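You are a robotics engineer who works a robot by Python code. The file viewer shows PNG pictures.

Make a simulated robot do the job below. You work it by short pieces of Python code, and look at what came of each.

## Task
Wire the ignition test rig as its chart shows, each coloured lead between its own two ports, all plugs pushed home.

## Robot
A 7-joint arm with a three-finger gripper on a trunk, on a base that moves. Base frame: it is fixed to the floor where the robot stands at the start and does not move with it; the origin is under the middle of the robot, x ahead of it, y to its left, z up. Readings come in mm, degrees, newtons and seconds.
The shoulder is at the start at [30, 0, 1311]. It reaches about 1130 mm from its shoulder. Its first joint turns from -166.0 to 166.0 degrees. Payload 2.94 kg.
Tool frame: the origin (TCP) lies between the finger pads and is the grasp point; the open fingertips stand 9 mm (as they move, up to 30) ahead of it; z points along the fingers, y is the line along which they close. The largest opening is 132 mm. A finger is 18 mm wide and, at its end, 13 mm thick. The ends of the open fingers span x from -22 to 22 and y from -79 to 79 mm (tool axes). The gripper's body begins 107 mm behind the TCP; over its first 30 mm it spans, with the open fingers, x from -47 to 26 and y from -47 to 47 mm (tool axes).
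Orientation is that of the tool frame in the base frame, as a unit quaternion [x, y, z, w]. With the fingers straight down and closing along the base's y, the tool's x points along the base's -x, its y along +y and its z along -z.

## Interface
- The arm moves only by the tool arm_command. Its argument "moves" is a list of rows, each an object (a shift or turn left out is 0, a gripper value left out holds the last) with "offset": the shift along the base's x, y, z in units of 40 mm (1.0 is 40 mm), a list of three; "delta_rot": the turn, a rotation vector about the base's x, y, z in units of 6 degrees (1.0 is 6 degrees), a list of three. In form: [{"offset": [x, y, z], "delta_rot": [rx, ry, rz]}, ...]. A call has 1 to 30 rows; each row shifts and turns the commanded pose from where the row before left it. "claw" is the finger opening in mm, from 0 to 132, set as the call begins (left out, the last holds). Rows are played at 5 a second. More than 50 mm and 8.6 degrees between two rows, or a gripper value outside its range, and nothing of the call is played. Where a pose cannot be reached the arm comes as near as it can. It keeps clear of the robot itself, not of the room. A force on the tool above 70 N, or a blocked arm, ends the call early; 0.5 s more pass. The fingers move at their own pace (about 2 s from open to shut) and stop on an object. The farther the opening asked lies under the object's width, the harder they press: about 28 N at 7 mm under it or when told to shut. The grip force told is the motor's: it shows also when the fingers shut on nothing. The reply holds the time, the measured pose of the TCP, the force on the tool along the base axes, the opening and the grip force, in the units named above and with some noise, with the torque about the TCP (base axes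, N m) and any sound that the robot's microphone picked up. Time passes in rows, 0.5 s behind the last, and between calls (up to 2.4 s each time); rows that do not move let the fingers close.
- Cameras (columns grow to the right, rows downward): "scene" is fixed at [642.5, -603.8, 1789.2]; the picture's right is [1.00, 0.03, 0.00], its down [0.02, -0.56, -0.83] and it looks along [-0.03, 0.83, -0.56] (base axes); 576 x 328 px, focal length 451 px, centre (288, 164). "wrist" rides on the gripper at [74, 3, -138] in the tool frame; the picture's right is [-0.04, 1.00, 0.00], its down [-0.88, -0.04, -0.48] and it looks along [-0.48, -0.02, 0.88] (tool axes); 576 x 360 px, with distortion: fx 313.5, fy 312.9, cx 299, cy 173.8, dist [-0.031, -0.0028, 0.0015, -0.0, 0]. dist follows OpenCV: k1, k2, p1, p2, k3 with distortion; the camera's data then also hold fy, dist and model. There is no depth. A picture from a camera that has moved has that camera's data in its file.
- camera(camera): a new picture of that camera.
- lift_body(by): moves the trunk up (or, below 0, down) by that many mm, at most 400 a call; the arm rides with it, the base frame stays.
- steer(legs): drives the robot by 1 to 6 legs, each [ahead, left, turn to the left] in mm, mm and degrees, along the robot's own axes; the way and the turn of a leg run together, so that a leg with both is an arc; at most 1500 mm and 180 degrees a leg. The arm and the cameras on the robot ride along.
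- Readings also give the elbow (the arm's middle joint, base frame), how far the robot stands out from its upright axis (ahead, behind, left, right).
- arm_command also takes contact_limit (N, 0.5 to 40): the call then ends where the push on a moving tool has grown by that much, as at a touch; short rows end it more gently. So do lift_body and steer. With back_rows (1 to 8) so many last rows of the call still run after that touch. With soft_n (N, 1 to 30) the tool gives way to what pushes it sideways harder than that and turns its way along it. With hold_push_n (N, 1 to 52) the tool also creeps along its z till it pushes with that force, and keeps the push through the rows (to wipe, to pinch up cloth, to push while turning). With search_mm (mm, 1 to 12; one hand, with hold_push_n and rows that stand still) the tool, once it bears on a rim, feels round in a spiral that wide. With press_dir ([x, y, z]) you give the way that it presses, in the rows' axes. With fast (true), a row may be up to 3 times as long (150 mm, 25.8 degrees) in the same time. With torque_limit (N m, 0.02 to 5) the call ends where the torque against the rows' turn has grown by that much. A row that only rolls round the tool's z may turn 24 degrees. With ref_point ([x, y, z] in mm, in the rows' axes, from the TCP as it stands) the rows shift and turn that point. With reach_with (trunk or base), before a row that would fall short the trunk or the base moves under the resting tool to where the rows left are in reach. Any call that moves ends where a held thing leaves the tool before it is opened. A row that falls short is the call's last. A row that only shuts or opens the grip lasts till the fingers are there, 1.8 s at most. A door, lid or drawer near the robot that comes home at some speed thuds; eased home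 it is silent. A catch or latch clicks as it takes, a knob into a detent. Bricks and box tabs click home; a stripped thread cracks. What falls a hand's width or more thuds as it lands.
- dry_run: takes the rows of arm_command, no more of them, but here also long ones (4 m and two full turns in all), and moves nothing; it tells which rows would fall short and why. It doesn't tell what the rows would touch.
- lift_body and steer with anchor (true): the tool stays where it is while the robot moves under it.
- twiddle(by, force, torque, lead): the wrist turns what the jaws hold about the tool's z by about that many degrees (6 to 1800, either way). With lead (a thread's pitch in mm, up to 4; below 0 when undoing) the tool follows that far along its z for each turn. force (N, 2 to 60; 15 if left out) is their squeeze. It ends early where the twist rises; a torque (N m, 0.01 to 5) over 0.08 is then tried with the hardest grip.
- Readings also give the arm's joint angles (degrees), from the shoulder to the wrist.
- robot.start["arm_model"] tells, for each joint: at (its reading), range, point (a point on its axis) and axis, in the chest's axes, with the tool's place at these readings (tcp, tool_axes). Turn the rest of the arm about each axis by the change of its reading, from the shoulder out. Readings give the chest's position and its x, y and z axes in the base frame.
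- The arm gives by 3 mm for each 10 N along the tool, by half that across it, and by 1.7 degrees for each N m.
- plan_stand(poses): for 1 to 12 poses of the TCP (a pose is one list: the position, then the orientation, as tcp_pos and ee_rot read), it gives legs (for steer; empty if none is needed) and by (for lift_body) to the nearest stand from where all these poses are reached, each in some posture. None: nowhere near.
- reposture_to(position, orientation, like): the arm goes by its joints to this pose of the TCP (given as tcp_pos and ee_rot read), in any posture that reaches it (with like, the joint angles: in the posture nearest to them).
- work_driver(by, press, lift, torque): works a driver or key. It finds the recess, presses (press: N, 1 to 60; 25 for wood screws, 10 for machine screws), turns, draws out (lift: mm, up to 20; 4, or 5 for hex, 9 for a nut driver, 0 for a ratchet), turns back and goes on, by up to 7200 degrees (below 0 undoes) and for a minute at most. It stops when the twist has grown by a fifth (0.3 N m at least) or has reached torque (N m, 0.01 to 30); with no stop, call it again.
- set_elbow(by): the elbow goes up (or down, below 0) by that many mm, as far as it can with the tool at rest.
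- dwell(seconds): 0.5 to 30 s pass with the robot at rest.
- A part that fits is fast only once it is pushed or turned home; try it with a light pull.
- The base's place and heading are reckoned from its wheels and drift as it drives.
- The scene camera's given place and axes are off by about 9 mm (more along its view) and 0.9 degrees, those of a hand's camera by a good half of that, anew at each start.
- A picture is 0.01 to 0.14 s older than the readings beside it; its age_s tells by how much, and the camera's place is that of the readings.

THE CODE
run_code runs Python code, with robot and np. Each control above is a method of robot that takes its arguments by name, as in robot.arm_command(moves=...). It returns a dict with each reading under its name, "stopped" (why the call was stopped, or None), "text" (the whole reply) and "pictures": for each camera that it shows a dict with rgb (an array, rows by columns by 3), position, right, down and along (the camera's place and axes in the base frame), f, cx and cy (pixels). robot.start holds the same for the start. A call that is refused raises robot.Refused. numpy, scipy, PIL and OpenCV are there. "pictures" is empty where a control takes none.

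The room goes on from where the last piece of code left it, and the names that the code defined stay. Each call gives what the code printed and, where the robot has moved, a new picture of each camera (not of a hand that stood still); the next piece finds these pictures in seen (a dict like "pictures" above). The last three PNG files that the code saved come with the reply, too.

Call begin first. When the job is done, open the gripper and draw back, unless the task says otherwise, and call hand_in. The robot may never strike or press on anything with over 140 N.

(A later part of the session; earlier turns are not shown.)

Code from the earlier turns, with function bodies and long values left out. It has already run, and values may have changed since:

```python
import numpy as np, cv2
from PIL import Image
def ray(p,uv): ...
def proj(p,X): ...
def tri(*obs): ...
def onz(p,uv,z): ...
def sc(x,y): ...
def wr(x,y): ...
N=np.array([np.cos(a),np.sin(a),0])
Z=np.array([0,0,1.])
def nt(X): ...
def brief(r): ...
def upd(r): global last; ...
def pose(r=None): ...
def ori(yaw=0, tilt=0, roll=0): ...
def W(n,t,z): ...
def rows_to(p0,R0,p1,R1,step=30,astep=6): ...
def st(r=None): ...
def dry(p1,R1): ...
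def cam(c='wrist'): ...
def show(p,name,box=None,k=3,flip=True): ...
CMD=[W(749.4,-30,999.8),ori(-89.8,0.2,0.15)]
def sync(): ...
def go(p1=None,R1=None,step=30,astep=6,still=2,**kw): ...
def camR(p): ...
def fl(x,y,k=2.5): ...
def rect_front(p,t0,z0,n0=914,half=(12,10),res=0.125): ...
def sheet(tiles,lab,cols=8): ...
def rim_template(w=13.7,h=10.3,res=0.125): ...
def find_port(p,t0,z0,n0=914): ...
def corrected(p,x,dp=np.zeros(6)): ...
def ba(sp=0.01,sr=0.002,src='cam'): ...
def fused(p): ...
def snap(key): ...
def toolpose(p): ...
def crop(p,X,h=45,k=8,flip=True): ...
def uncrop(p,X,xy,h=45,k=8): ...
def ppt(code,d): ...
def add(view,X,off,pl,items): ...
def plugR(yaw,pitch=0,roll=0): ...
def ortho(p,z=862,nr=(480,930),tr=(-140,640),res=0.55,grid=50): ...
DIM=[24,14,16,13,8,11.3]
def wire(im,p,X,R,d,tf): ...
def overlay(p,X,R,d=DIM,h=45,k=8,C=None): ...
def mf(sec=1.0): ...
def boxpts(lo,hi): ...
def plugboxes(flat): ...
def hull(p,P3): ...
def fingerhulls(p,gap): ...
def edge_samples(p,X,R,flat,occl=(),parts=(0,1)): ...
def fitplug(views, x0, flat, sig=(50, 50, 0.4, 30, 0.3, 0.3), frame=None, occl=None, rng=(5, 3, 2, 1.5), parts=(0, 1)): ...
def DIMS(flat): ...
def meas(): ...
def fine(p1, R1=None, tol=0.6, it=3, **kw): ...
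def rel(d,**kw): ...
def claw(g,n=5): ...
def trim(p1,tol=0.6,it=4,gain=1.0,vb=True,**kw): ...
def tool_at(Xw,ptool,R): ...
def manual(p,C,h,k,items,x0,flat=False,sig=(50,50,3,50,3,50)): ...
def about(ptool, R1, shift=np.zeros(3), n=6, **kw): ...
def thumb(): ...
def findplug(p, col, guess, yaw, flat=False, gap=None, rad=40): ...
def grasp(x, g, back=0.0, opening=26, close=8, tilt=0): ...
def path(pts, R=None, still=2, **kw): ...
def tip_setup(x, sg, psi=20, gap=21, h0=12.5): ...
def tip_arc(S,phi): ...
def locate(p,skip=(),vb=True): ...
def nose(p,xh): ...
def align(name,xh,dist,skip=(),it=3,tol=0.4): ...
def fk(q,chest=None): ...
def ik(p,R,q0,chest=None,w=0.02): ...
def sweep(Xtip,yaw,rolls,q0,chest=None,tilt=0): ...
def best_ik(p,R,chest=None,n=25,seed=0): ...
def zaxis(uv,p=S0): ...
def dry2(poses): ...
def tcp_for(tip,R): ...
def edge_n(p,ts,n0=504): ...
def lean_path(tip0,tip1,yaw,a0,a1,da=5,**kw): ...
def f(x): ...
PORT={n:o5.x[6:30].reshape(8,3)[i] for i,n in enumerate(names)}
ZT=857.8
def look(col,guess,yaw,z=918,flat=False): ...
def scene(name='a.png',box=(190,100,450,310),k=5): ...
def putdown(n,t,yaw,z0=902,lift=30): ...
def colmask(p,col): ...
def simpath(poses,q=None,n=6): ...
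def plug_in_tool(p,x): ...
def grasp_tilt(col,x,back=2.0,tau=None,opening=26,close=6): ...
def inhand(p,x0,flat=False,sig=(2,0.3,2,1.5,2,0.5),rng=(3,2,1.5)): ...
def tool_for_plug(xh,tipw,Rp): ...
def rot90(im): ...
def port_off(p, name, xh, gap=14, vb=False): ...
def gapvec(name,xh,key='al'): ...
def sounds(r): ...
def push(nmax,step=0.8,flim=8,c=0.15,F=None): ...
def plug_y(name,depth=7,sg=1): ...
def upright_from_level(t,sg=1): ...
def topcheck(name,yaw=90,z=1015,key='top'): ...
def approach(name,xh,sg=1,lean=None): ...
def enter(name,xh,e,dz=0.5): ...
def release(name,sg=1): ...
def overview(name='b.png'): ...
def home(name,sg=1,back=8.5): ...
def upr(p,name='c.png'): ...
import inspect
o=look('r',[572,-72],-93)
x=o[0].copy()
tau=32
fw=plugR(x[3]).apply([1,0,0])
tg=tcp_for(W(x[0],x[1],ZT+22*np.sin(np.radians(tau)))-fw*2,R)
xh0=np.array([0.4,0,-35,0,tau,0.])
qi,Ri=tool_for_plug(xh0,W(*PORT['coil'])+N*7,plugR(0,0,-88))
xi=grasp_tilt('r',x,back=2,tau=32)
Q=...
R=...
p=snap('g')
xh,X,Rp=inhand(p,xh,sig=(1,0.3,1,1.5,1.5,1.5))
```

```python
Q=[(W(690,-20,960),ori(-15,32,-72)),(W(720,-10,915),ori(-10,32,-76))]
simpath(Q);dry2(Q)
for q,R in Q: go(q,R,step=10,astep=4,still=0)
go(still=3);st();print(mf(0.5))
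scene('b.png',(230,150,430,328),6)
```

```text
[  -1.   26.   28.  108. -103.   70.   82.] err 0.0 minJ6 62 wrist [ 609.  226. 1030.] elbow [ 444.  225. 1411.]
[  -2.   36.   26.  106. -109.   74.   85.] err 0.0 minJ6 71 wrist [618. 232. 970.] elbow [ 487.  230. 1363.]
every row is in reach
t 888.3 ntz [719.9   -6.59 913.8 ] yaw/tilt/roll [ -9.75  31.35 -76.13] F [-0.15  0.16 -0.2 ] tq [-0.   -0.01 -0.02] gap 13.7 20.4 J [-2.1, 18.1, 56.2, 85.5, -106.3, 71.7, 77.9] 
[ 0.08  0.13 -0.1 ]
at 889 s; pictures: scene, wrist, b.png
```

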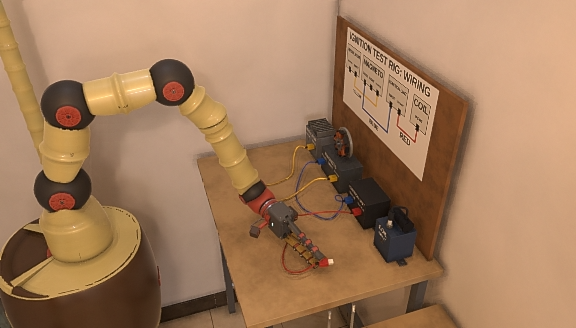

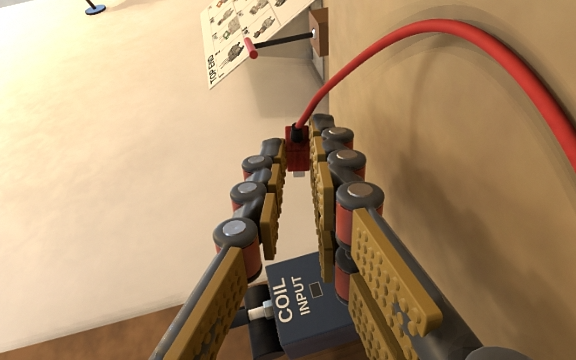

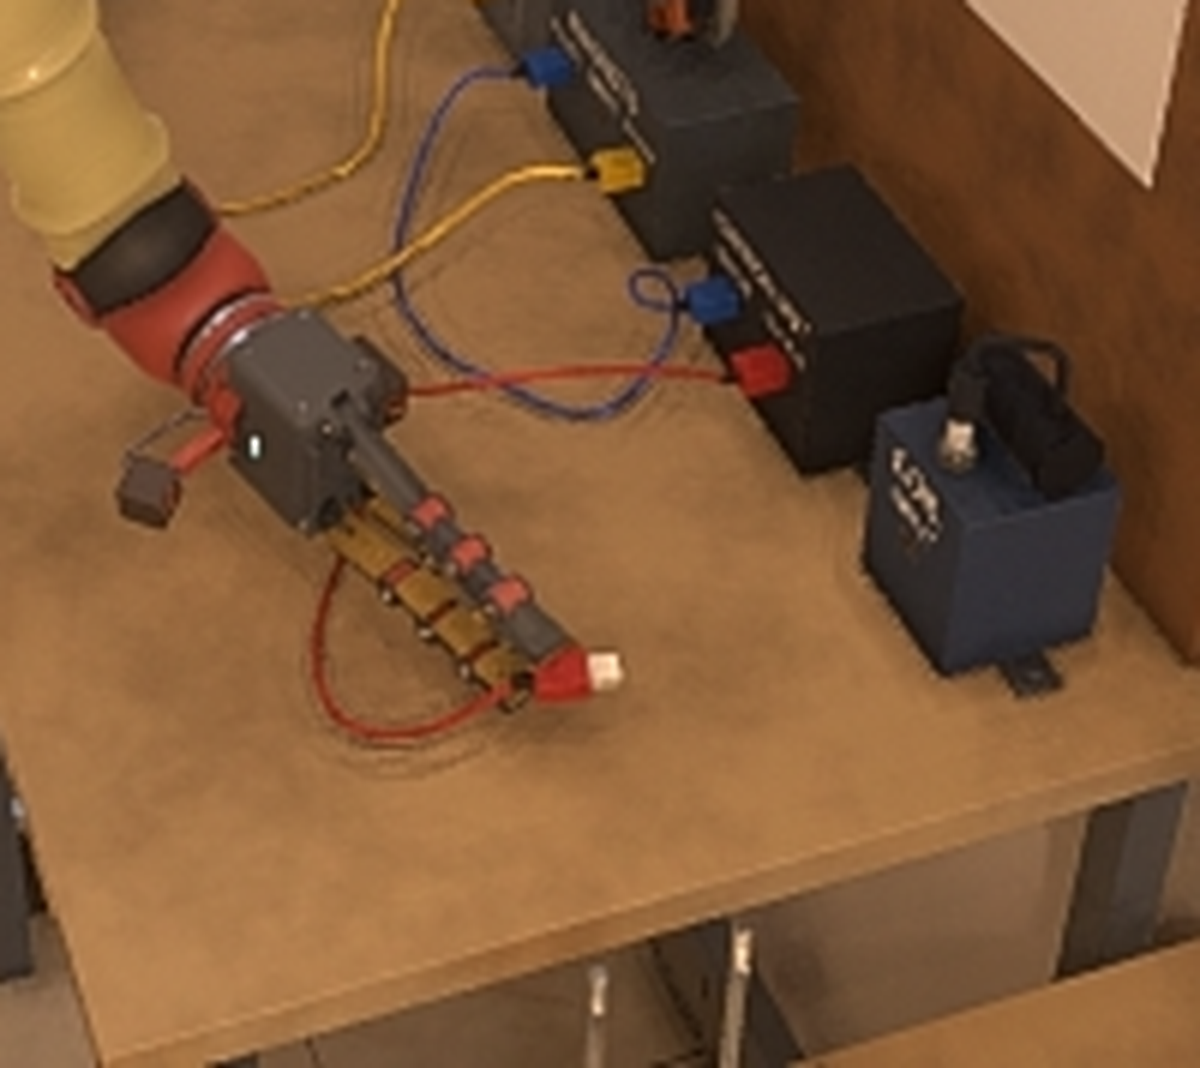

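```python
r=rel(-Z*34,step=1.5,still=0,contact_limit=2);st()
rel(Z*3.5,still=2);print(mf(0.5))
claw(19,5);p1=snap('d1');st()
ax=CMD[1].apply([0,0,1]);rel(-ax*25+Z*3,step=5,still=2);p2=snap('d2')
rel(Z*60,step=10,still=2);st()
Image.fromarray(np.hstack([cv2.resize(p['rgb'][60:240,200:400],None,fx=3.5,fy=3.5,interpolation=cv2.INTER_CUBIC) for p in (p1,p2)])).save('a.png')
scene('b.png',(230,190,400,310),7)
```

```text
STOPPED stopped in row 21: the force on the tool changed by as much as was asked; the commanded pose now lies on the row's line, as far along as the tool got
t 893.5 ntz [721.03  -9.03 887.2 ] yaw/tilt/roll [ -9.46  30.99 -76.14] F [ 0.79 -0.18 -0.8 ] tq [0.   0.03 0.01] gap 13.7 20.7 J [-2.0, 21.5, 57.2, 83.1, -106.9, 72.2, 79.8] stopped in row 21: the force on the tool changed by as much as was asked; the commanded pose now lies on the row's line, as far along as the tool got
[ 0.32 -0.11 -0.34]
t 896.3 ntz [720.69  -6.77 889.4 ] yaw/tilt/roll [ -9.46  30.99 -76.14] F [-0.05  0.44 -0.2 ] tq [0.01 0.03 0.01] gap 19.1 0.0 J [-2.1, 21.1, 57.2, 83.4, -106.8, 72.3, 79.6] 
t 899.7 ntz [710.4   15.66 956.1 ] yaw/tilt/roll [ -9.14  30.77 -76.23] F [-0.42 -0.27  0.1 ] tq [-0.03  0.01  0.  ] gap 19.1 0.0 J [-4.8, 12.3, 55.1, 89.8, -102.8, 72.0, 74.8]
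at 900 s; pictures: scene, wrist, a.png, b.png
```

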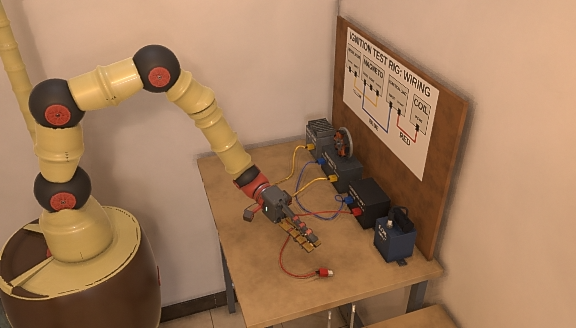

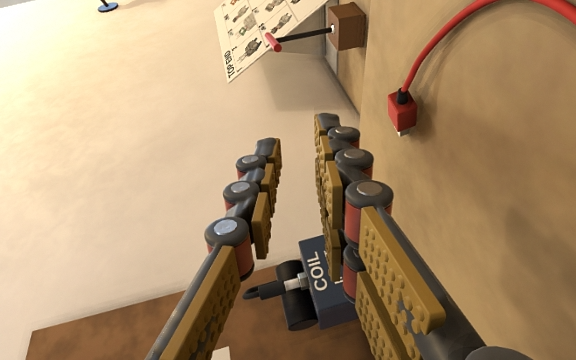

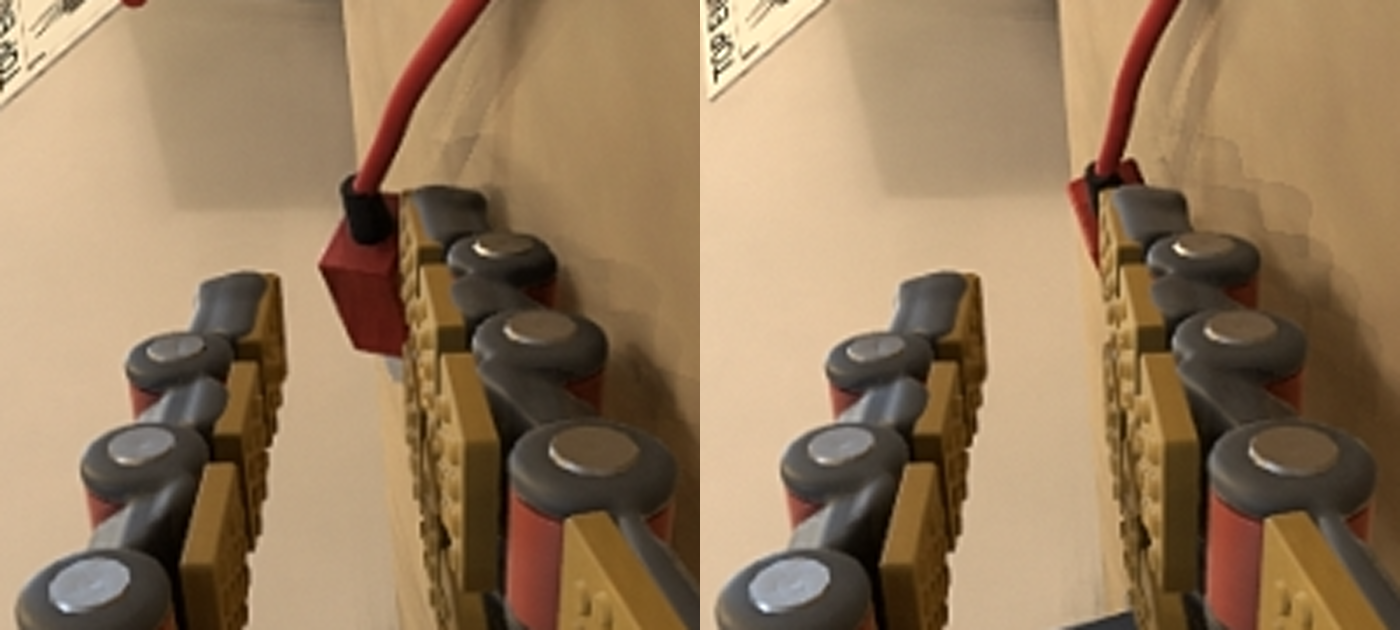

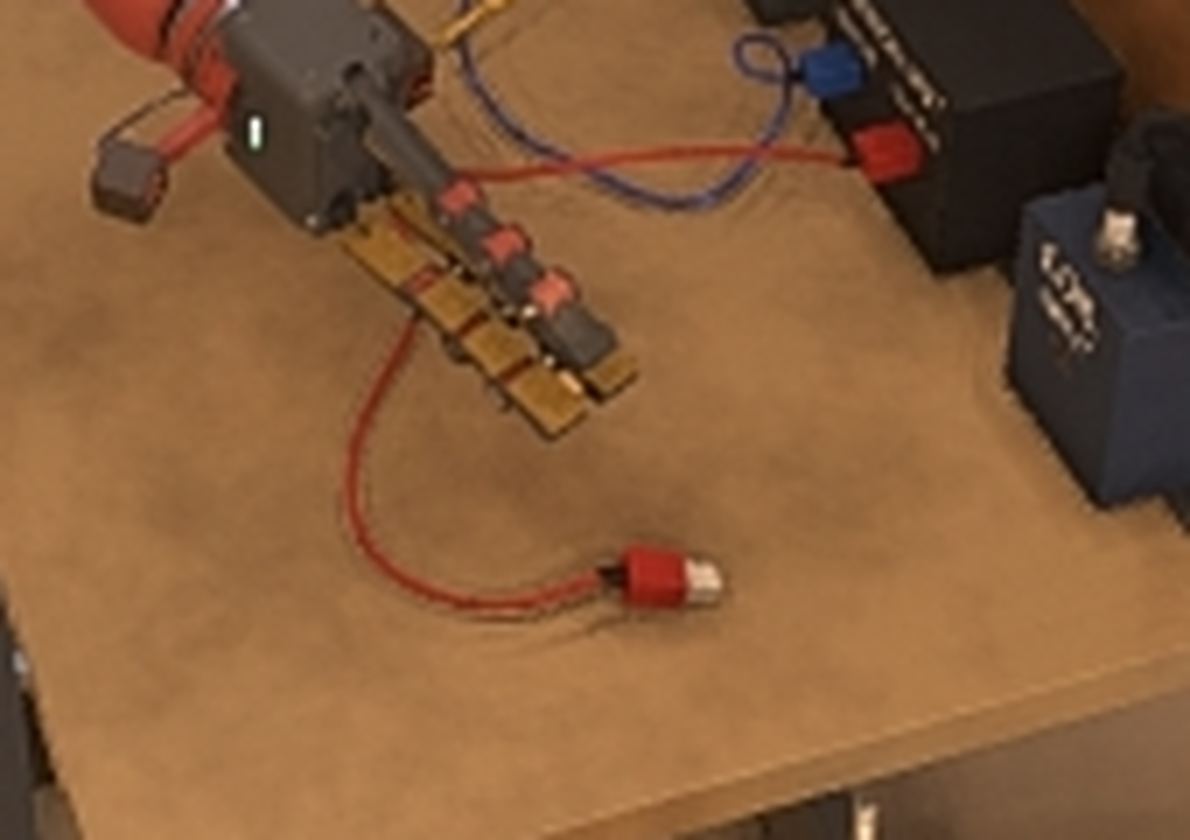

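```python
pw=snap('side')
Q=[(W(715,0,990),ori(-10,18,-50)),(W(730,-35,990),ori(-10,0,-15)),(W(735,-40,970),ori(-10,0,0))]
simpath(Q);dry2(Q)
for q,R in Q: go(q,R,step=15,astep=5,still=0)
go(W(738,-42,925),ori(-10,0),claw=40,still=4);p=snap('look');st()
Image.fromarray(np.hstack([crop(p,W(738,-42,866),45,8),crop(pw,W(738,-42,866),45,8)])).save('a.png')
scene('b.png',(230,190,400,310),7)
```

```text
[  1.  18.  24. 102. -76.  52.  58.] err 0.0 minJ6 52 wrist [ 667.  207. 1154.] elbow [ 391.  216. 1463.]
[ 17.  23.  21.  81. -18.  54.   3.] err 0.0 minJ6 47 wrist [ 742.   33. 1249.] elbow [ 397.  143. 1452.]
[ 23.  24.  24.  75.  -0.  56. -14.] err 0.0 minJ6 54 wrist [ 735.  -40. 1238.] elbow [ 401.  109. 1434.]
every row is in reach
t 906.7 ntz [736.14 -42.39 924.2 ] yaw/tilt/roll [-10.22   0.14   0.33] F [-0.56  0.21 -0.3 ] tq [-0.   -0.04  0.02] gap 40.5 0.0 J [23.3, 26.5, 24.8, 77.4, 0.5, 51.0, -14.6]
at 907 s; pictures: scene, wrist, a.png, b.png
```

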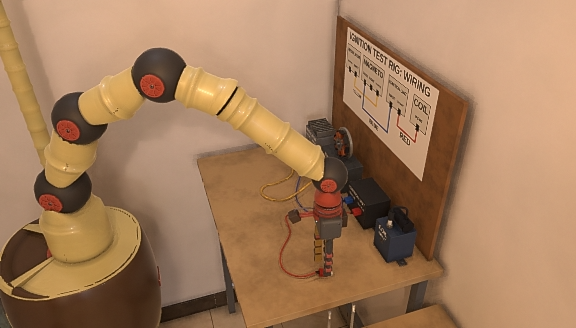

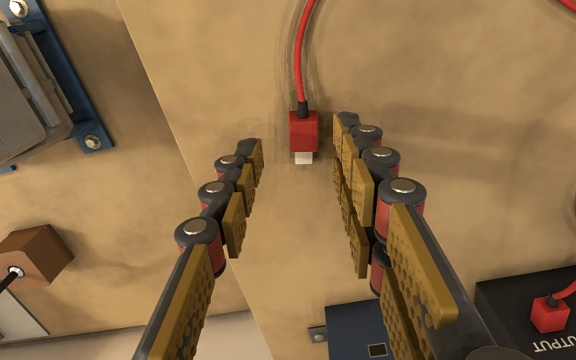

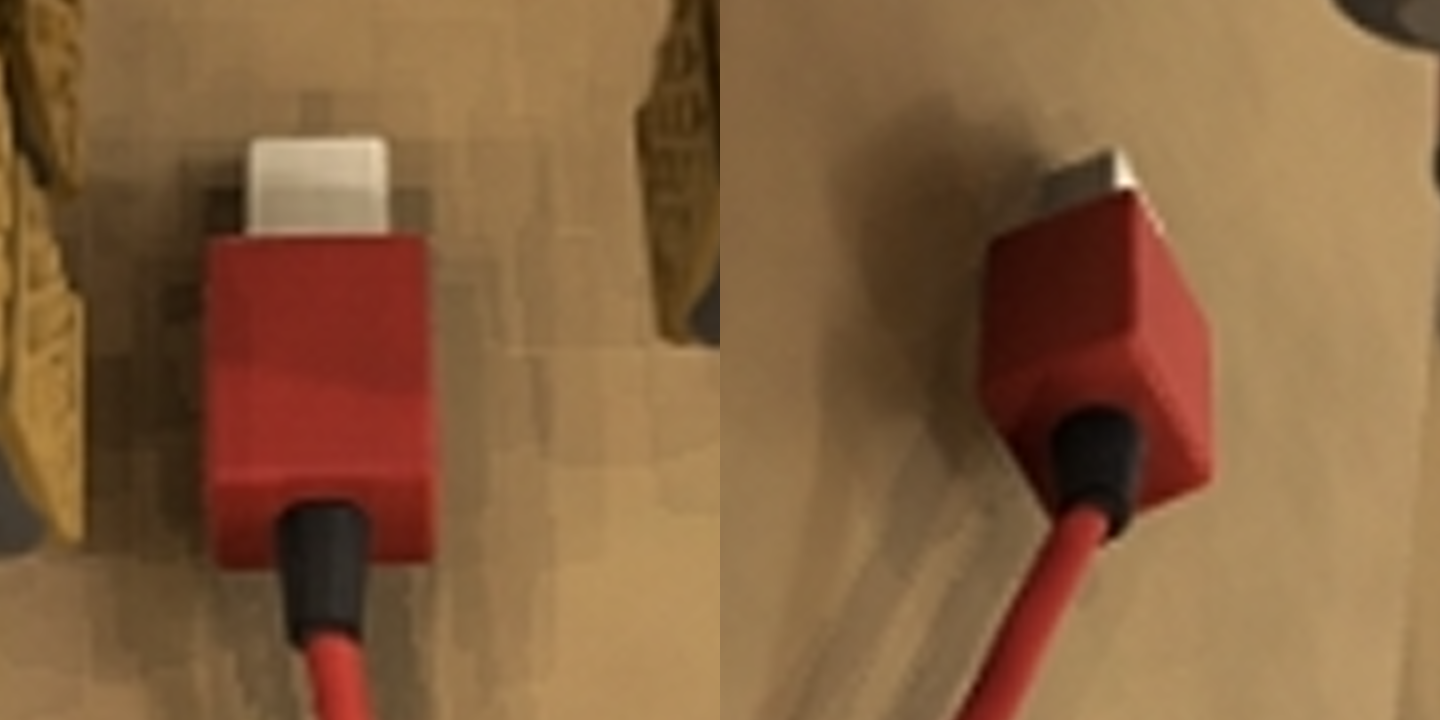

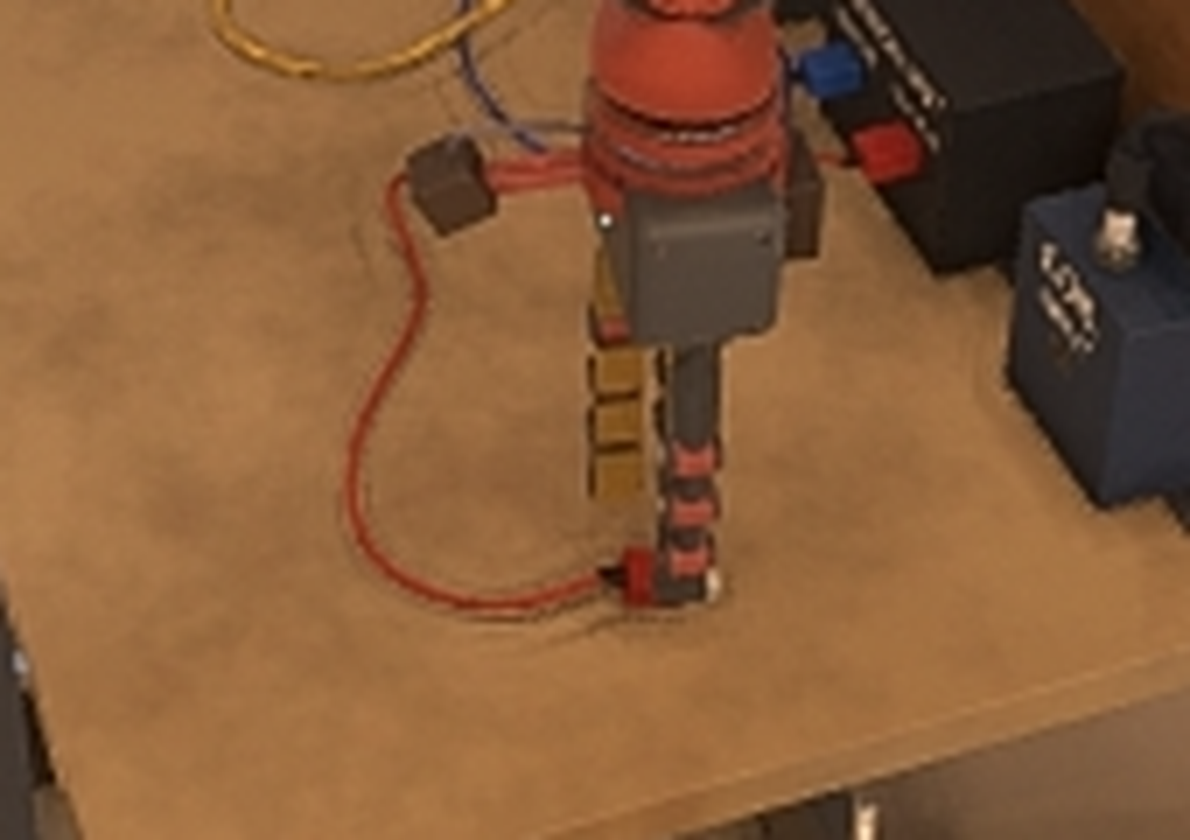

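```python
o=findplug(p,'r',[738,-42],-10,True,gap=40)
o2=fitplug([p],o[0],True,(50,50,2,30,10,10),occl=fingerhulls(p,40),rng=(3,2,1.5));print(o2[:3])
o3=fitplug([pw],o[0],True,(50,50,5,30,10,10),occl=[],rng=(6,4,3,2,1.5));print(o3[:3])
Image.fromarray(np.hstack([overlay(p,*o2[3],d=DIM,h=45,k=8) ,overlay(pw,*o3[3],h=45,k=8)])).save('a.png')
print(DIM)
```

```text
plug [734.89 -38.42 864.8  -11.45  -0.     0.  ] rms 1.06 n 115 iou 0.75 d 4
(array([728.99, -37.42, 885.1 , -11.33,  27.33,  -0.01]), np.float64(0.3048717880934674), 123)
(array([760.91, -71.76, 844.66,  12.45,  -2.07,  18.57]), np.float64(0.6886616143634603), 106)
[24, 14, 16, 13, 8, 11.3]
at 907 s; pictures: a.png
```

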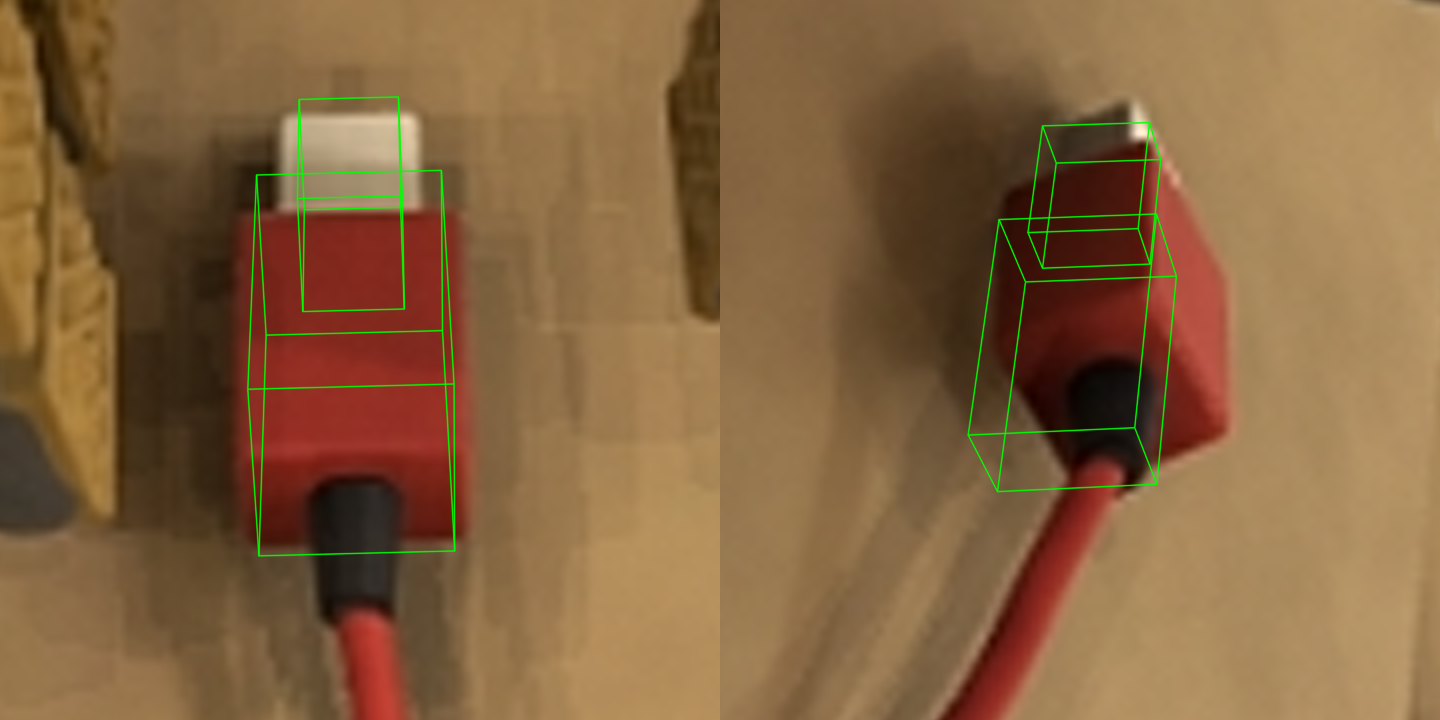

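```python
WF=18.0
def plugboxes(flat):
    w,h,nw,nh=(WF,14,11.3,8) if flat else (14,16,8,11.3)
    return [((-12,-w/2,-h/2),(12,w/2,h/2)),((12,-nw/2,-nh/2),(25,nw/2,nh/2)),((-22,-3.5,-3.5),(-12,3.5,3.5))]
for WF in (17,17.5,18,18.5,19):
    o=fitplug([p],[734.9,-38.4,864.8,-11.4,0,0],True,(50,50,0.03,30,0.03,0.03),occl=fingerhulls(p,40),rng=(3,2,1.5))
    o2=fitplug([p],o[0],True,(50,50,2,30,10,3),occl=fingerhulls(p,40),rng=(3,2,1.5))
    print(WF,o[0],'%.2f'%o[1],o2[0],'%.2f'%o2[1])
WF=18.0;DF=[24,WF,14,13,11.3,8]
o=fitplug([p],[734.9,-38.4,864.8,-11.4,0,0],True,(50,50,0.03,30,0.03,0.03),occl=fingerhulls(p,40),rng=(3,2,1.5))
o3=fitplug([pw],o[0],True,(50,50,5,3,3,3),occl=[],rng=(8,6,4,3,2,1.5));print(o3[:3])
Image.fromarray(np.hstack([overlay(p,*o[3],d=DF,h=45,k=8) ,overlay(pw,*o3[3],d=DF,h=45,k=8)])).save('a.png')
```

```text
17 [733.62 -38.2  864.8  -11.24   0.    -0.  ] 0.81 [732.4  -37.96 874.24 -11.39  21.39  -0.1 ] 0.35
17.5 [734.76 -38.37 864.8  -11.41   0.    -0.  ] 0.58 [734.03 -38.22 869.28 -11.44  18.44  -0.06] 0.30
18 [735.15 -38.4  864.8  -11.53  -0.    -0.  ] 0.21 [735.44 -38.44 864.8  -11.46  15.41  -0.18] 0.27
18.5 [735.17 -38.4  864.8  -11.55  -0.    -0.  ] 0.35 [736.65 -38.63 861.1  -11.43  12.89  -0.07] 0.28
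19 [735.24 -38.43 864.8  -11.6   -0.    -0.  ] 0.57 [737.98 -38.85 857.12 -11.41  10.08  -0.08] 0.34
(array([743.29, -48.37, 863.81,  -9.53,  14.16,  -0.26]), np.float64(0.2605928802555172), 102)
at 907 s; pictures: a.png
```

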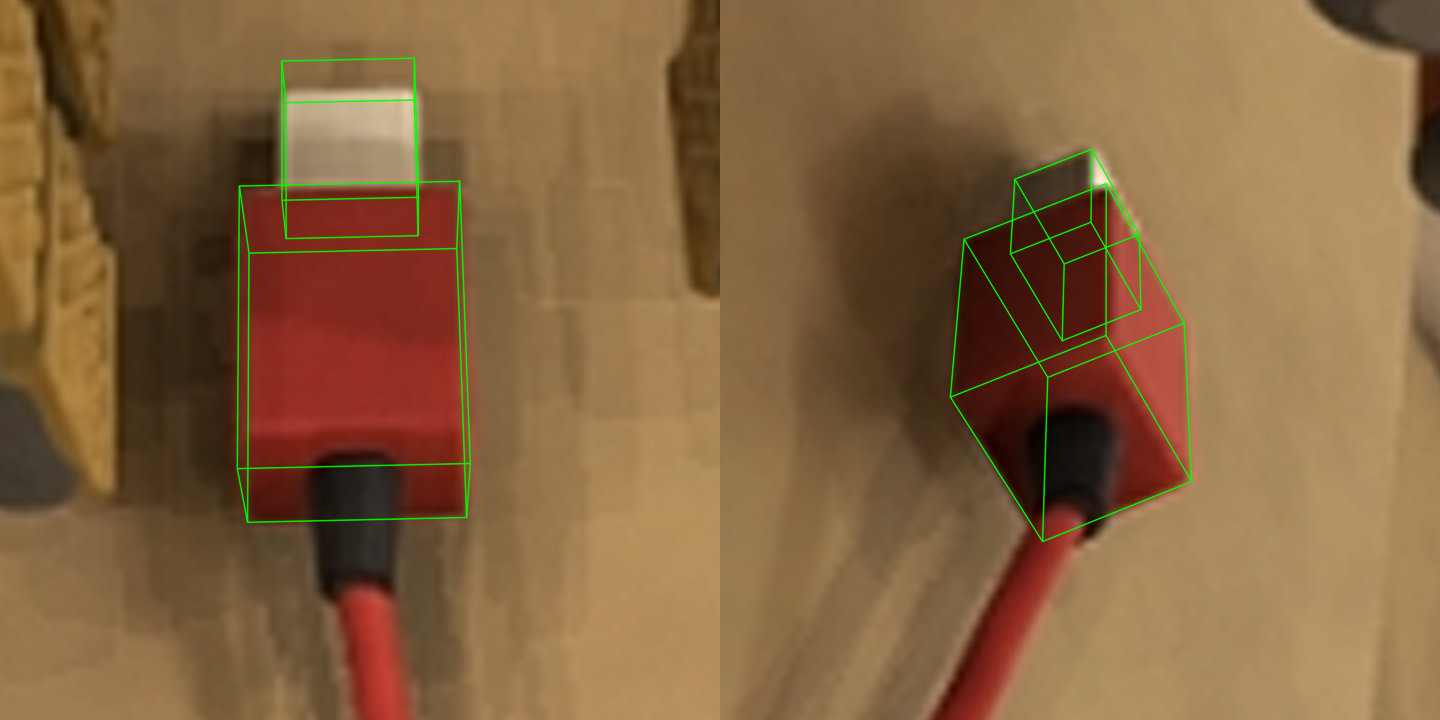

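```python
WF=17.8;DF=[24,WF,14,13,11.3,8];ZC=ZT+12*np.sin(np.radians(13))+7*np.cos(np.radians(13))
SG=(50,50,0.03,30,0.5,0.03)
o=fitplug([p],[734.6,-38.3,ZC,-11.4,13,0],True,SG,occl=fingerhulls(p,40),rng=(3,2,1.5));x=o[0];print(x,o[1])
tau=12;back=3.5;opening=30
R=ori(x[3],tau);fw=plugR(x[3]).apply([1,0,0]);g=22*np.sin(np.radians(tau))
tg=tcp_for(W(x[0],x[1],ZT+g)-fw*back,R)
go(tg+Z*26,R,step=8,astep=4,still=5,claw=opening)
p=snap('pre');o=fitplug([p],x,True,SG,occl=fingerhulls(p,opening),rng=(3,2,1.5));x=o[0];print('refit',x,o[1],o[2])
tg=tcp_for(W(x[0],x[1],ZT+g)-fw*back,R)
rel(tg+Z*6-toolpose(p)[0],step=4,still=3,contact_limit=4)
r=rel(-Z*9,step=0.8,still=0,contact_limit=2);print('touch at',meas()[0][2]-tg[2])
rel(Z*1.0,still=2);p=snap('pre2')
o=fitplug([p],x,True,SG,occl=fingerhulls(p,opening),rng=(3,2,1.5));xi=plug_in_tool(p,o[0]);print('before closing',o[0],xi,o[1],o[2])
Image.fromarray(overlay(p,*o[3],d=DF,h=45,k=8)).save('a.png');st()
```

```text
[734.33 -38.24 867.32 -11.46  15.04  -0.  ] 0.3237600526240864
refit [734.4  -38.38 867.32 -11.83  16.08  -0.  ] 0.2864484382998572 128
STOPPED stopped in row 6: the force on the tool changed by as much as was asked; the commanded pose now lies on the row's line, as far along as the tool got
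touch at 1.098100733053002
before closing [734.65 -38.27 867.32 -11.49  16.24  -0.  ] [  3.78   0.15 -28.63  -0.27  28.15  -0.29] 0.44070690115648936 128
t 912.8 ntz [725.37 -36.62 895.8 ] yaw/tilt/roll [-11.19  11.87   0.22] F [ 0.55 -0.52  0.4 ] tq [ 0.    0.   -0.01] gap 30.2 0.0 J [24.4, 19.1, 31.4, 86.6, 6.0, 31.3, -19.1]
at 913 s; pictures: scene, wrist, a.png
```

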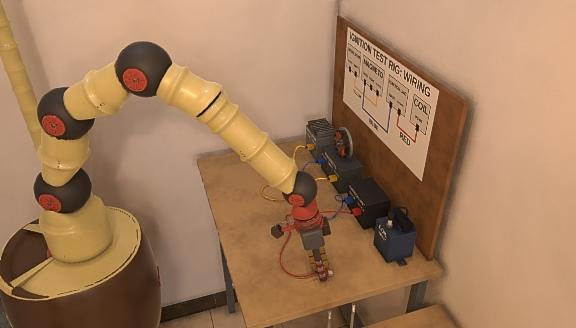

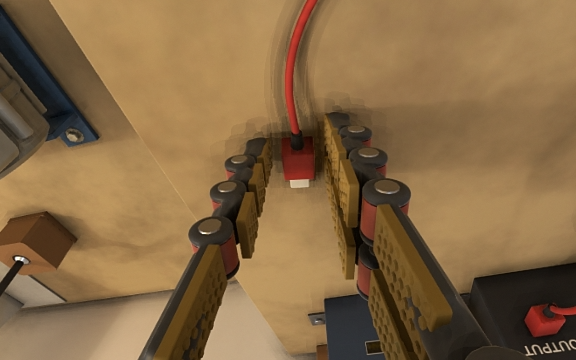

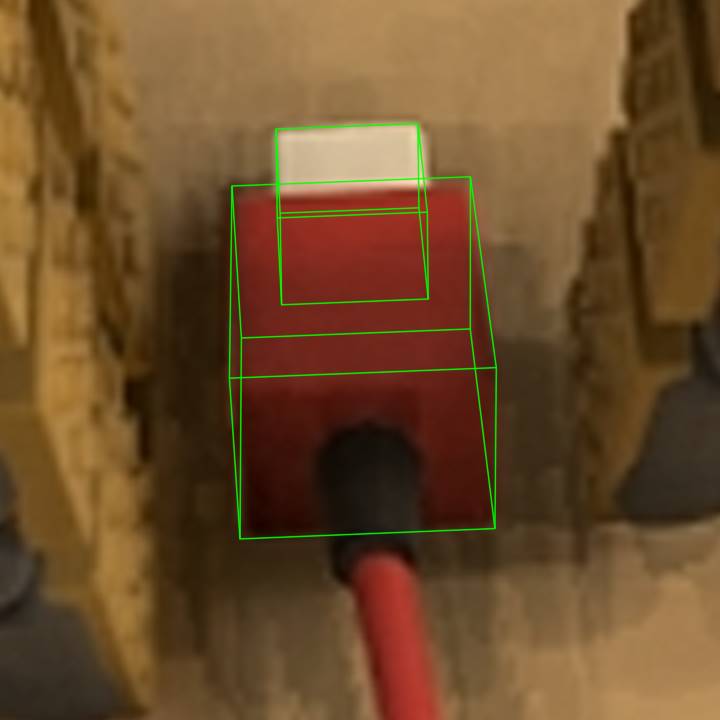

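```python
claw(10,7);st()
xi=np.array([3.7,0,-28.6,0,26.3,0])
xh,X,Rp=inhand(snap('g'),xi,flat=True,sig=(1,0.3,0.1,1.5,0.3,0.5))
rel(Z*45,step=8,still=3)
p=snap('g');xh,X,Rp=inhand(p,xh,flat=True,sig=(1,0.3,0.1,1.5,0.3,0.5))
Image.fromarray(overlay(p,X,Rp,d=DF,h=45,k=8)).save('a.png');st()
qi,Ri=tool_for_plug(xh,W(*PORT['coil'])+N*7,plugR(0,0,0));q0,_=tool_for_plug(xh,W(*PORT['coil'])-N*22,plugR(0,0,0))
print(nt(qi),nt(qi+Ri.apply([-22,0,30])))
Q=[(W(790,-20,965),Ri),(q0+Z*15,Ri),(qi,Ri)];simpath(Q);dry2(Q)
```

```text
t 915.2 ntz [724.94 -36.35 895.9 ] yaw/tilt/roll [-11.53  12.1    0.23] F [0.53 0.87 0.1 ] tq [ 0.01 -0.   -0.02] gap 18.0 20.0 J [24.4, 18.9, 31.5, 86.8, 6.1, 31.0, -18.9] 
  in hand [  3.89  -0.04 -28.6   -0.34  27.48  -0.09] rms 0.57 n 128
  in hand [  3.96  -0.19 -28.6   -0.34  27.77  -0.16] rms 0.65 n 128
t 917.1 ntz [725.99 -36.1  941.1 ] yaw/tilt/roll [-11.53  12.1    0.23] F [ 0.7   0.17 -0.5 ] tq [-0.01 -0.02 -0.02] gap 18.0 19.6 J [24.4, 16.2, 29.4, 87.0, 5.4, 35.6, -18.0] 
[878.97 -17.27 930.8 ] [912.41 -17.1  914.51]
[ 24.  17.  27.  89.  30.  24. -50.] err 0.0 minJ6 24 wrist [ 665.  -21. 1202.] elbow [ 368.  117. 1457.]
[ 21.  26.  24.  81.  25.  25. -44.] err 0.0 minJ6 24 wrist [ 725.  -18. 1183.] elbow [ 414.  110. 1425.]
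[ 20.  30.  25.  76.  23.  26. -41.] err 0.0 minJ6 25 wrist [ 754.  -18. 1168.] elbow [ 436.  107. 1403.]
every row is in reach
at 917 s; pictures: scene, wrist, a.png
```

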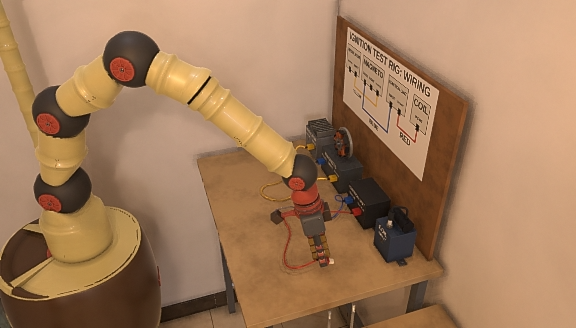

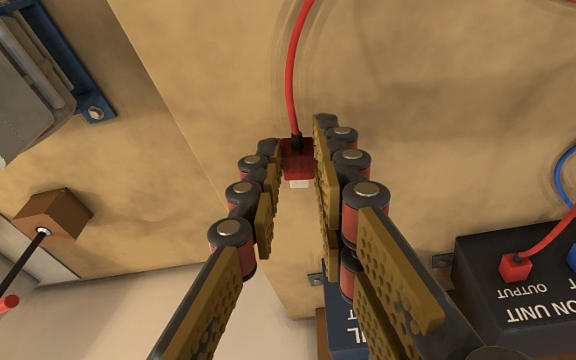

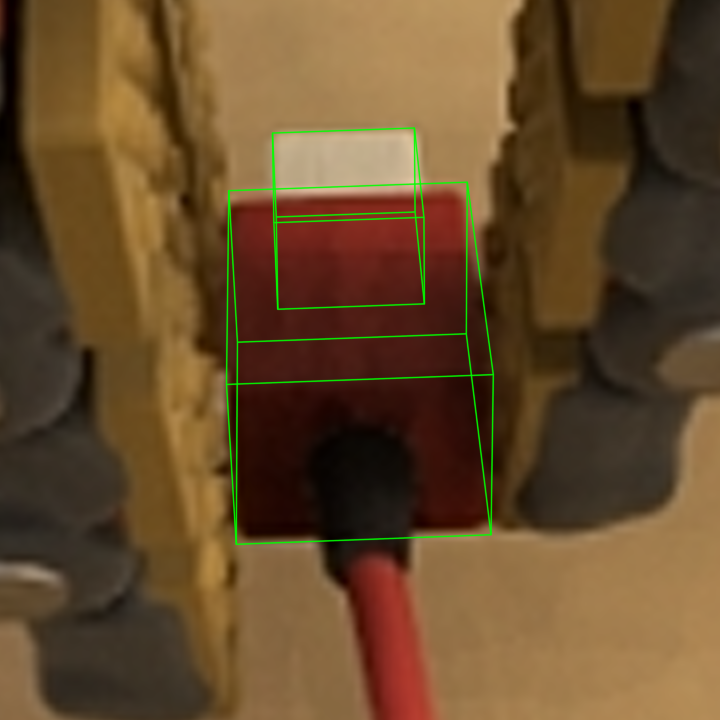

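```python
src=inspect.getsource(port_off).replace('def port_off(p,name,xh,gap=14','def port_offF(p,name,xh,gap=18').replace('plugboxes(False)','plugboxes(True)')
exec(src)
def gapF(name,xh,key='al'):
    p=snap(key);X,s_=port_offF(p,name,xh);e=nt(X-nose(p,xh));print('  port-nose',e,'fit %.2f'%s_,'port shift',nt(X)-PORT[name]);return e,p
xh=np.array([3.8,-0.15,-28.6,-0.2,26.6,0])
q0,Ri=tool_for_plug(xh,W(*PORT['coil'])-N*22,plugR(0,0,0))
go(W(790,-20,960),Ri,step=12,astep=4,still=0);go(q0+Z*12,Ri,step=10,still=0);r=go(q0,Ri,step=3,contact_limit=3,still=4);st();print(mf(0.5))
p=snap('i1');xh2,X,Rp=inhand(p,xh,flat=True,sig=(1,0.5,0.1,1.5,0.1,0.3));xh=xh2
e,p=gapF('coil',xh);ims=[overlay(p,X,Rp,d=DF,h=40,k=6,C=nose(p,xh))]
if max(abs(e[1:]))<6:
    rel(W(e[0]-12,e[1],e[2]),step=4,still=3);e,p=gapF('coil',xh);ims.append(crop(p,nose(p,xh),40,6))
    rel(W(e[0]-6,np.clip(e[1]*.8,-2,2),np.clip(e[2]*.8,-2,2)),step=3,still=3);e,p=gapF('coil',xh);ims.append(crop(p,nose(p,xh),40,6))
Image.fromarray(np.hstack(ims)).save('a.png');st()
```

```text
t 922.4 ntz [849.74 -17.17 932.3 ] yaw/tilt/roll [-0.   26.74 -0.19] F [-0.34 -0.62 -1.  ] tq [-0.01  0.   -0.01] gap 18.0 19.8 J [21.4, 23.0, 31.3, 76.8, 23.5, 25.4, -41.8] 
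[-0.44 -0.42 -0.14]
  in hand [  3.7   -0.09 -28.6   -0.36  26.63  -0.05] rms 0.63 n 128
  port-nose [22.63  0.92 -0.23] fit 0.73 port shift [0.   0.5  1.12]
  port-nose [14.1  -0.46  0.09] fit 0.85 port shift [-0.    0.75 -0.5 ]
  port-nose [ 5.7  -0.31 -2.03] fit 0.87 port shift [0.   0.37 0.38]
t 925.5 ntz [867.41 -16.64 933.5 ] yaw/tilt/roll [-0.   26.74 -0.19] F [-0.38 -1.03  0.1 ] tq [ 0.   -0.02 -0.01] gap 18.0 19.9 J [20.7, 25.4, 29.9, 74.4, 21.8, 26.5, -39.5]
at 926 s; pictures: scene, wrist, a.png
```

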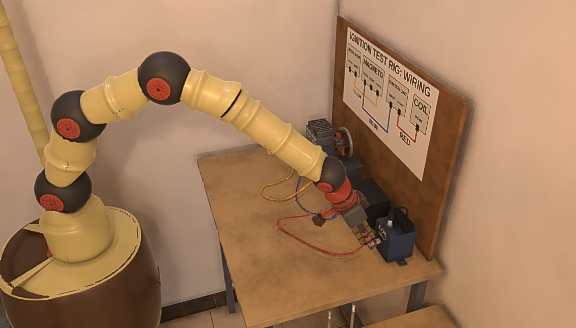

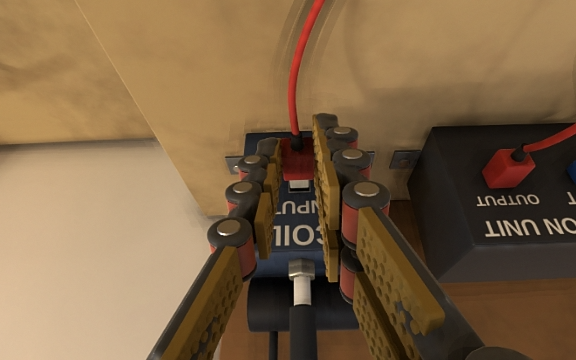

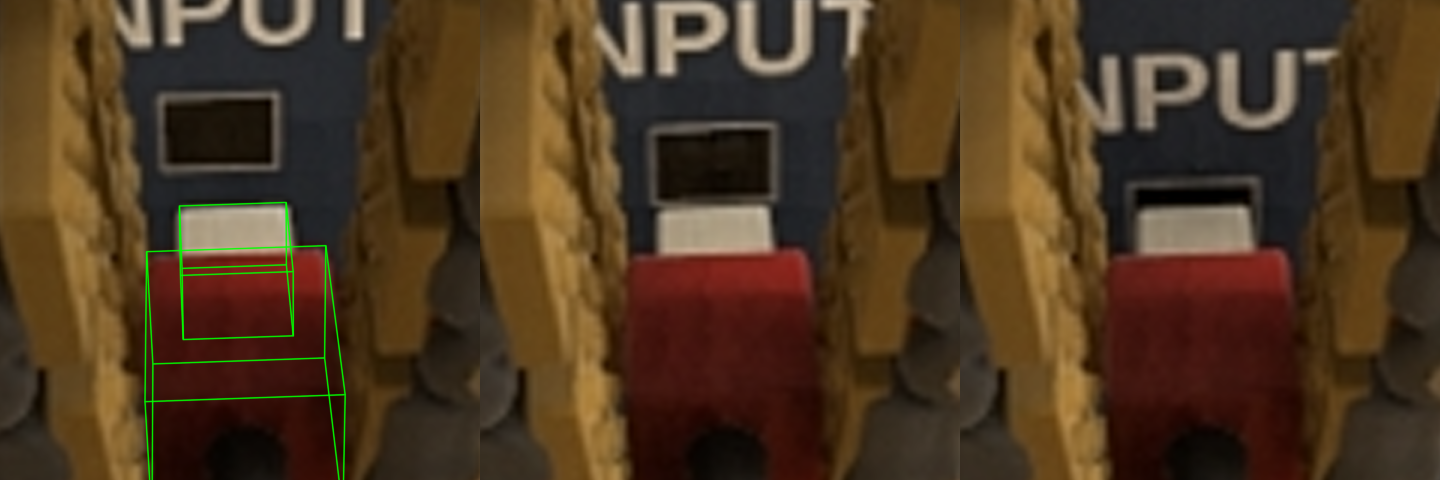

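```python
rel(W(1.5,-0.2,-1.2),step=2,still=3);e,p=gapF('coil',xh);im0=crop(p,nose(p,xh),35,10)
rel(W(0,0.5*e[1],0.5*e[2]),still=2)
r=rel(N*(e[0]+2.5),step=0.8,contact_limit=4,still=2);st()
F=push(12,flim=8.5)
p=snap('i2');d=nt(nose(p,xh))-PORT['coil'];print('nose',d)
Image.fromarray(np.hstack([im0,crop(p,nose(p,xh),35,10)])).save('a.png')
```

```text
port-nose [ 4.46 -0.41 -0.97] fit 0.87 port shift [ 0.    0.25 -0.38]
STOPPED stopped in row 10: the force on the tool changed by as much as was asked; the commanded pose now lies on the row's line, as far along as the tool got
t 929.6 ntz [873.05 -17.22 930.3 ] yaw/tilt/roll [-0.   26.74 -0.19] F [ 0.69 -0.15  1.1 ] tq [0.02 0.05 0.  ] gap 18.0 19.6 J [20.5, 26.4, 29.6, 73.4, 21.5, 26.6, -39.1] stopped in row 10: the force on the tool changed by as much as was asked; the commanded pose now lies on the row's line, as far along as the tool got
  cmd [873.85 -17.22 930.3 ] at [875.72 -15.75 930.5 ] F [-0.79 -0.04 -0.07] tq [ 0.02 -0.01 -0.01]
  cmd [874.65 -17.22 930.3 ] at [876.21 -16.47 930.1 ] F [-2.29 -0.06  0.26] tq [-0.    0.02 -0.01]
  cmd [875.45 -17.22 930.3 ] at [876.34 -16.41 930.1 ] F [-2.07 -0.47 -0.58] tq [ 0.03  0.03 -0.02]
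  cmd [876.25 -17.22 930.3 ] at [878.16 -16.65 932.3 ] F [-3.86  0.15  0.02] tq [-0.03  0.11  0.01]
  cmd [877.05 -17.22 930.3 ] at [880.36 -17.35 931.5 ] F [-2.33  0.61  0.77] tq [ 0.02 -0.02  0.03]
  cmd [877.85 -17.13 930.42] at [880.42 -17.48 931.5 ] F [-3.2   1.85  2.22] tq [ 0.03 -0.02  0.07]
  cmd [878.65 -16.85 930.75] at [880.67 -17.36 931.6 ] F [-3.74  0.08  1.11] tq [0.04 0.01 0.02]
  cmd [879.45 -16.85 930.91] at [879.74 -16.7  930.7 ] F [-4.94 -0.06  1.32] tq [-0.02  0.09  0.05]
  cmd [880.25 -16.85 931.11] at [880.13 -16.52 930.7 ] F [-6.19 -0.61  1.21] tq [ 0.02  0.11 -0.04]
  cmd [881.05 -16.94 931.29] at [880.62 -16.92 931.2 ] F [-7.41  0.49  1.56] tq [ 0.02  0.12 -0.01]
  cmd [881.85 -16.94 931.53] at [880.81 -16.99 931.2 ] F [-8.31  1.26  2.21] tq [0.   0.12 0.  ]
  cmd [882.65 -16.76 931.86] at [881.07 -16.87 931.3 ] F [-8.6  -0.21  0.49] tq [ 0.02  0.16 -0.05]
nose [ 8.24  0.38 -0.07]
at 941 s; pictures: scene, wrist, a.png
```

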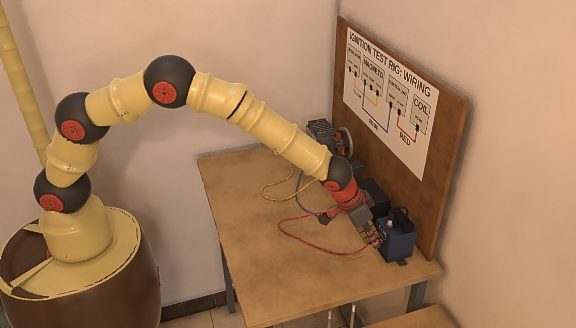

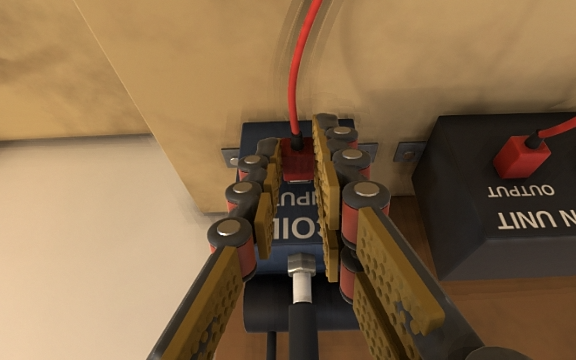

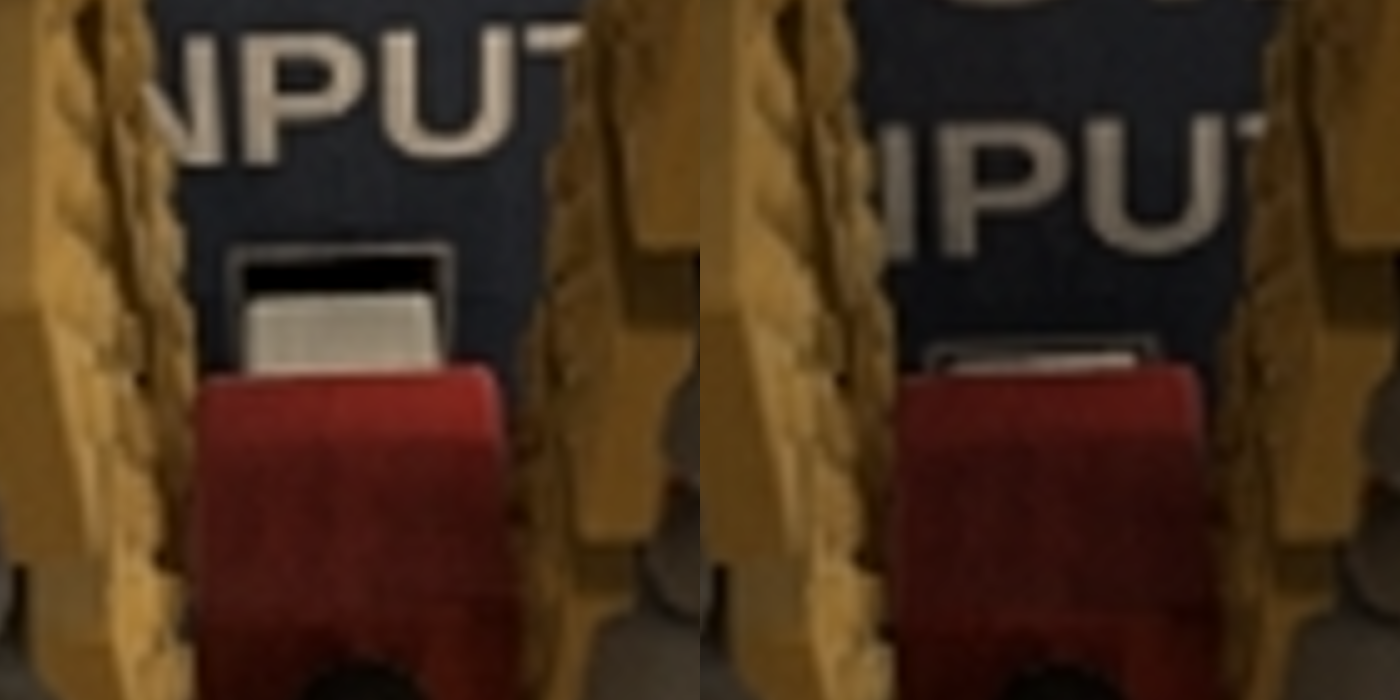

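```python
rel(-N*3.0,still=3);print(mf(0.5))
claw(27,5);rel(-N*6.8-Z*2.5,step=3,contact_limit=3,still=4);st()
def plug_yF():
    p=snap('j1');x0=np.r_[PORT['coil']+[8.3-25,0.3,0],0,0,0]
    o=fitplug([p],x0,True,(2,3,0.7,2,1,1),occl=fingerhulls(p,27),rng=(4,2,1.5));xi=plug_in_tool(p,o[0]);print('  plug',o[0],'in tool',xi,'rms %.2f'%o[1]);return xi,o,p
xi,o,p=plug_yF()
Image.fromarray(overlay(p,*o[3],d=DF,h=45,k=8)).save('a.png')
```

```text
[-3.43 -0.8   0.41]
t 945.7 ntz [873.35 -17.86 928.2 ] yaw/tilt/roll [-0.11 26.64 -0.14] F [0.44 0.05 0.6 ] tq [-0.    0.02 -0.01] gap 27.3 0.1 J [20.5, 26.9, 29.4, 73.1, 21.1, 27.0, -38.6] 
  plug [894.91 -17.05 908.5   -0.88   7.81  -0.79] in tool [  9.9    0.33 -27.61  -0.95  34.37  -1.11] rms 0.37
at 946 s; pictures: scene, wrist, a.png
```

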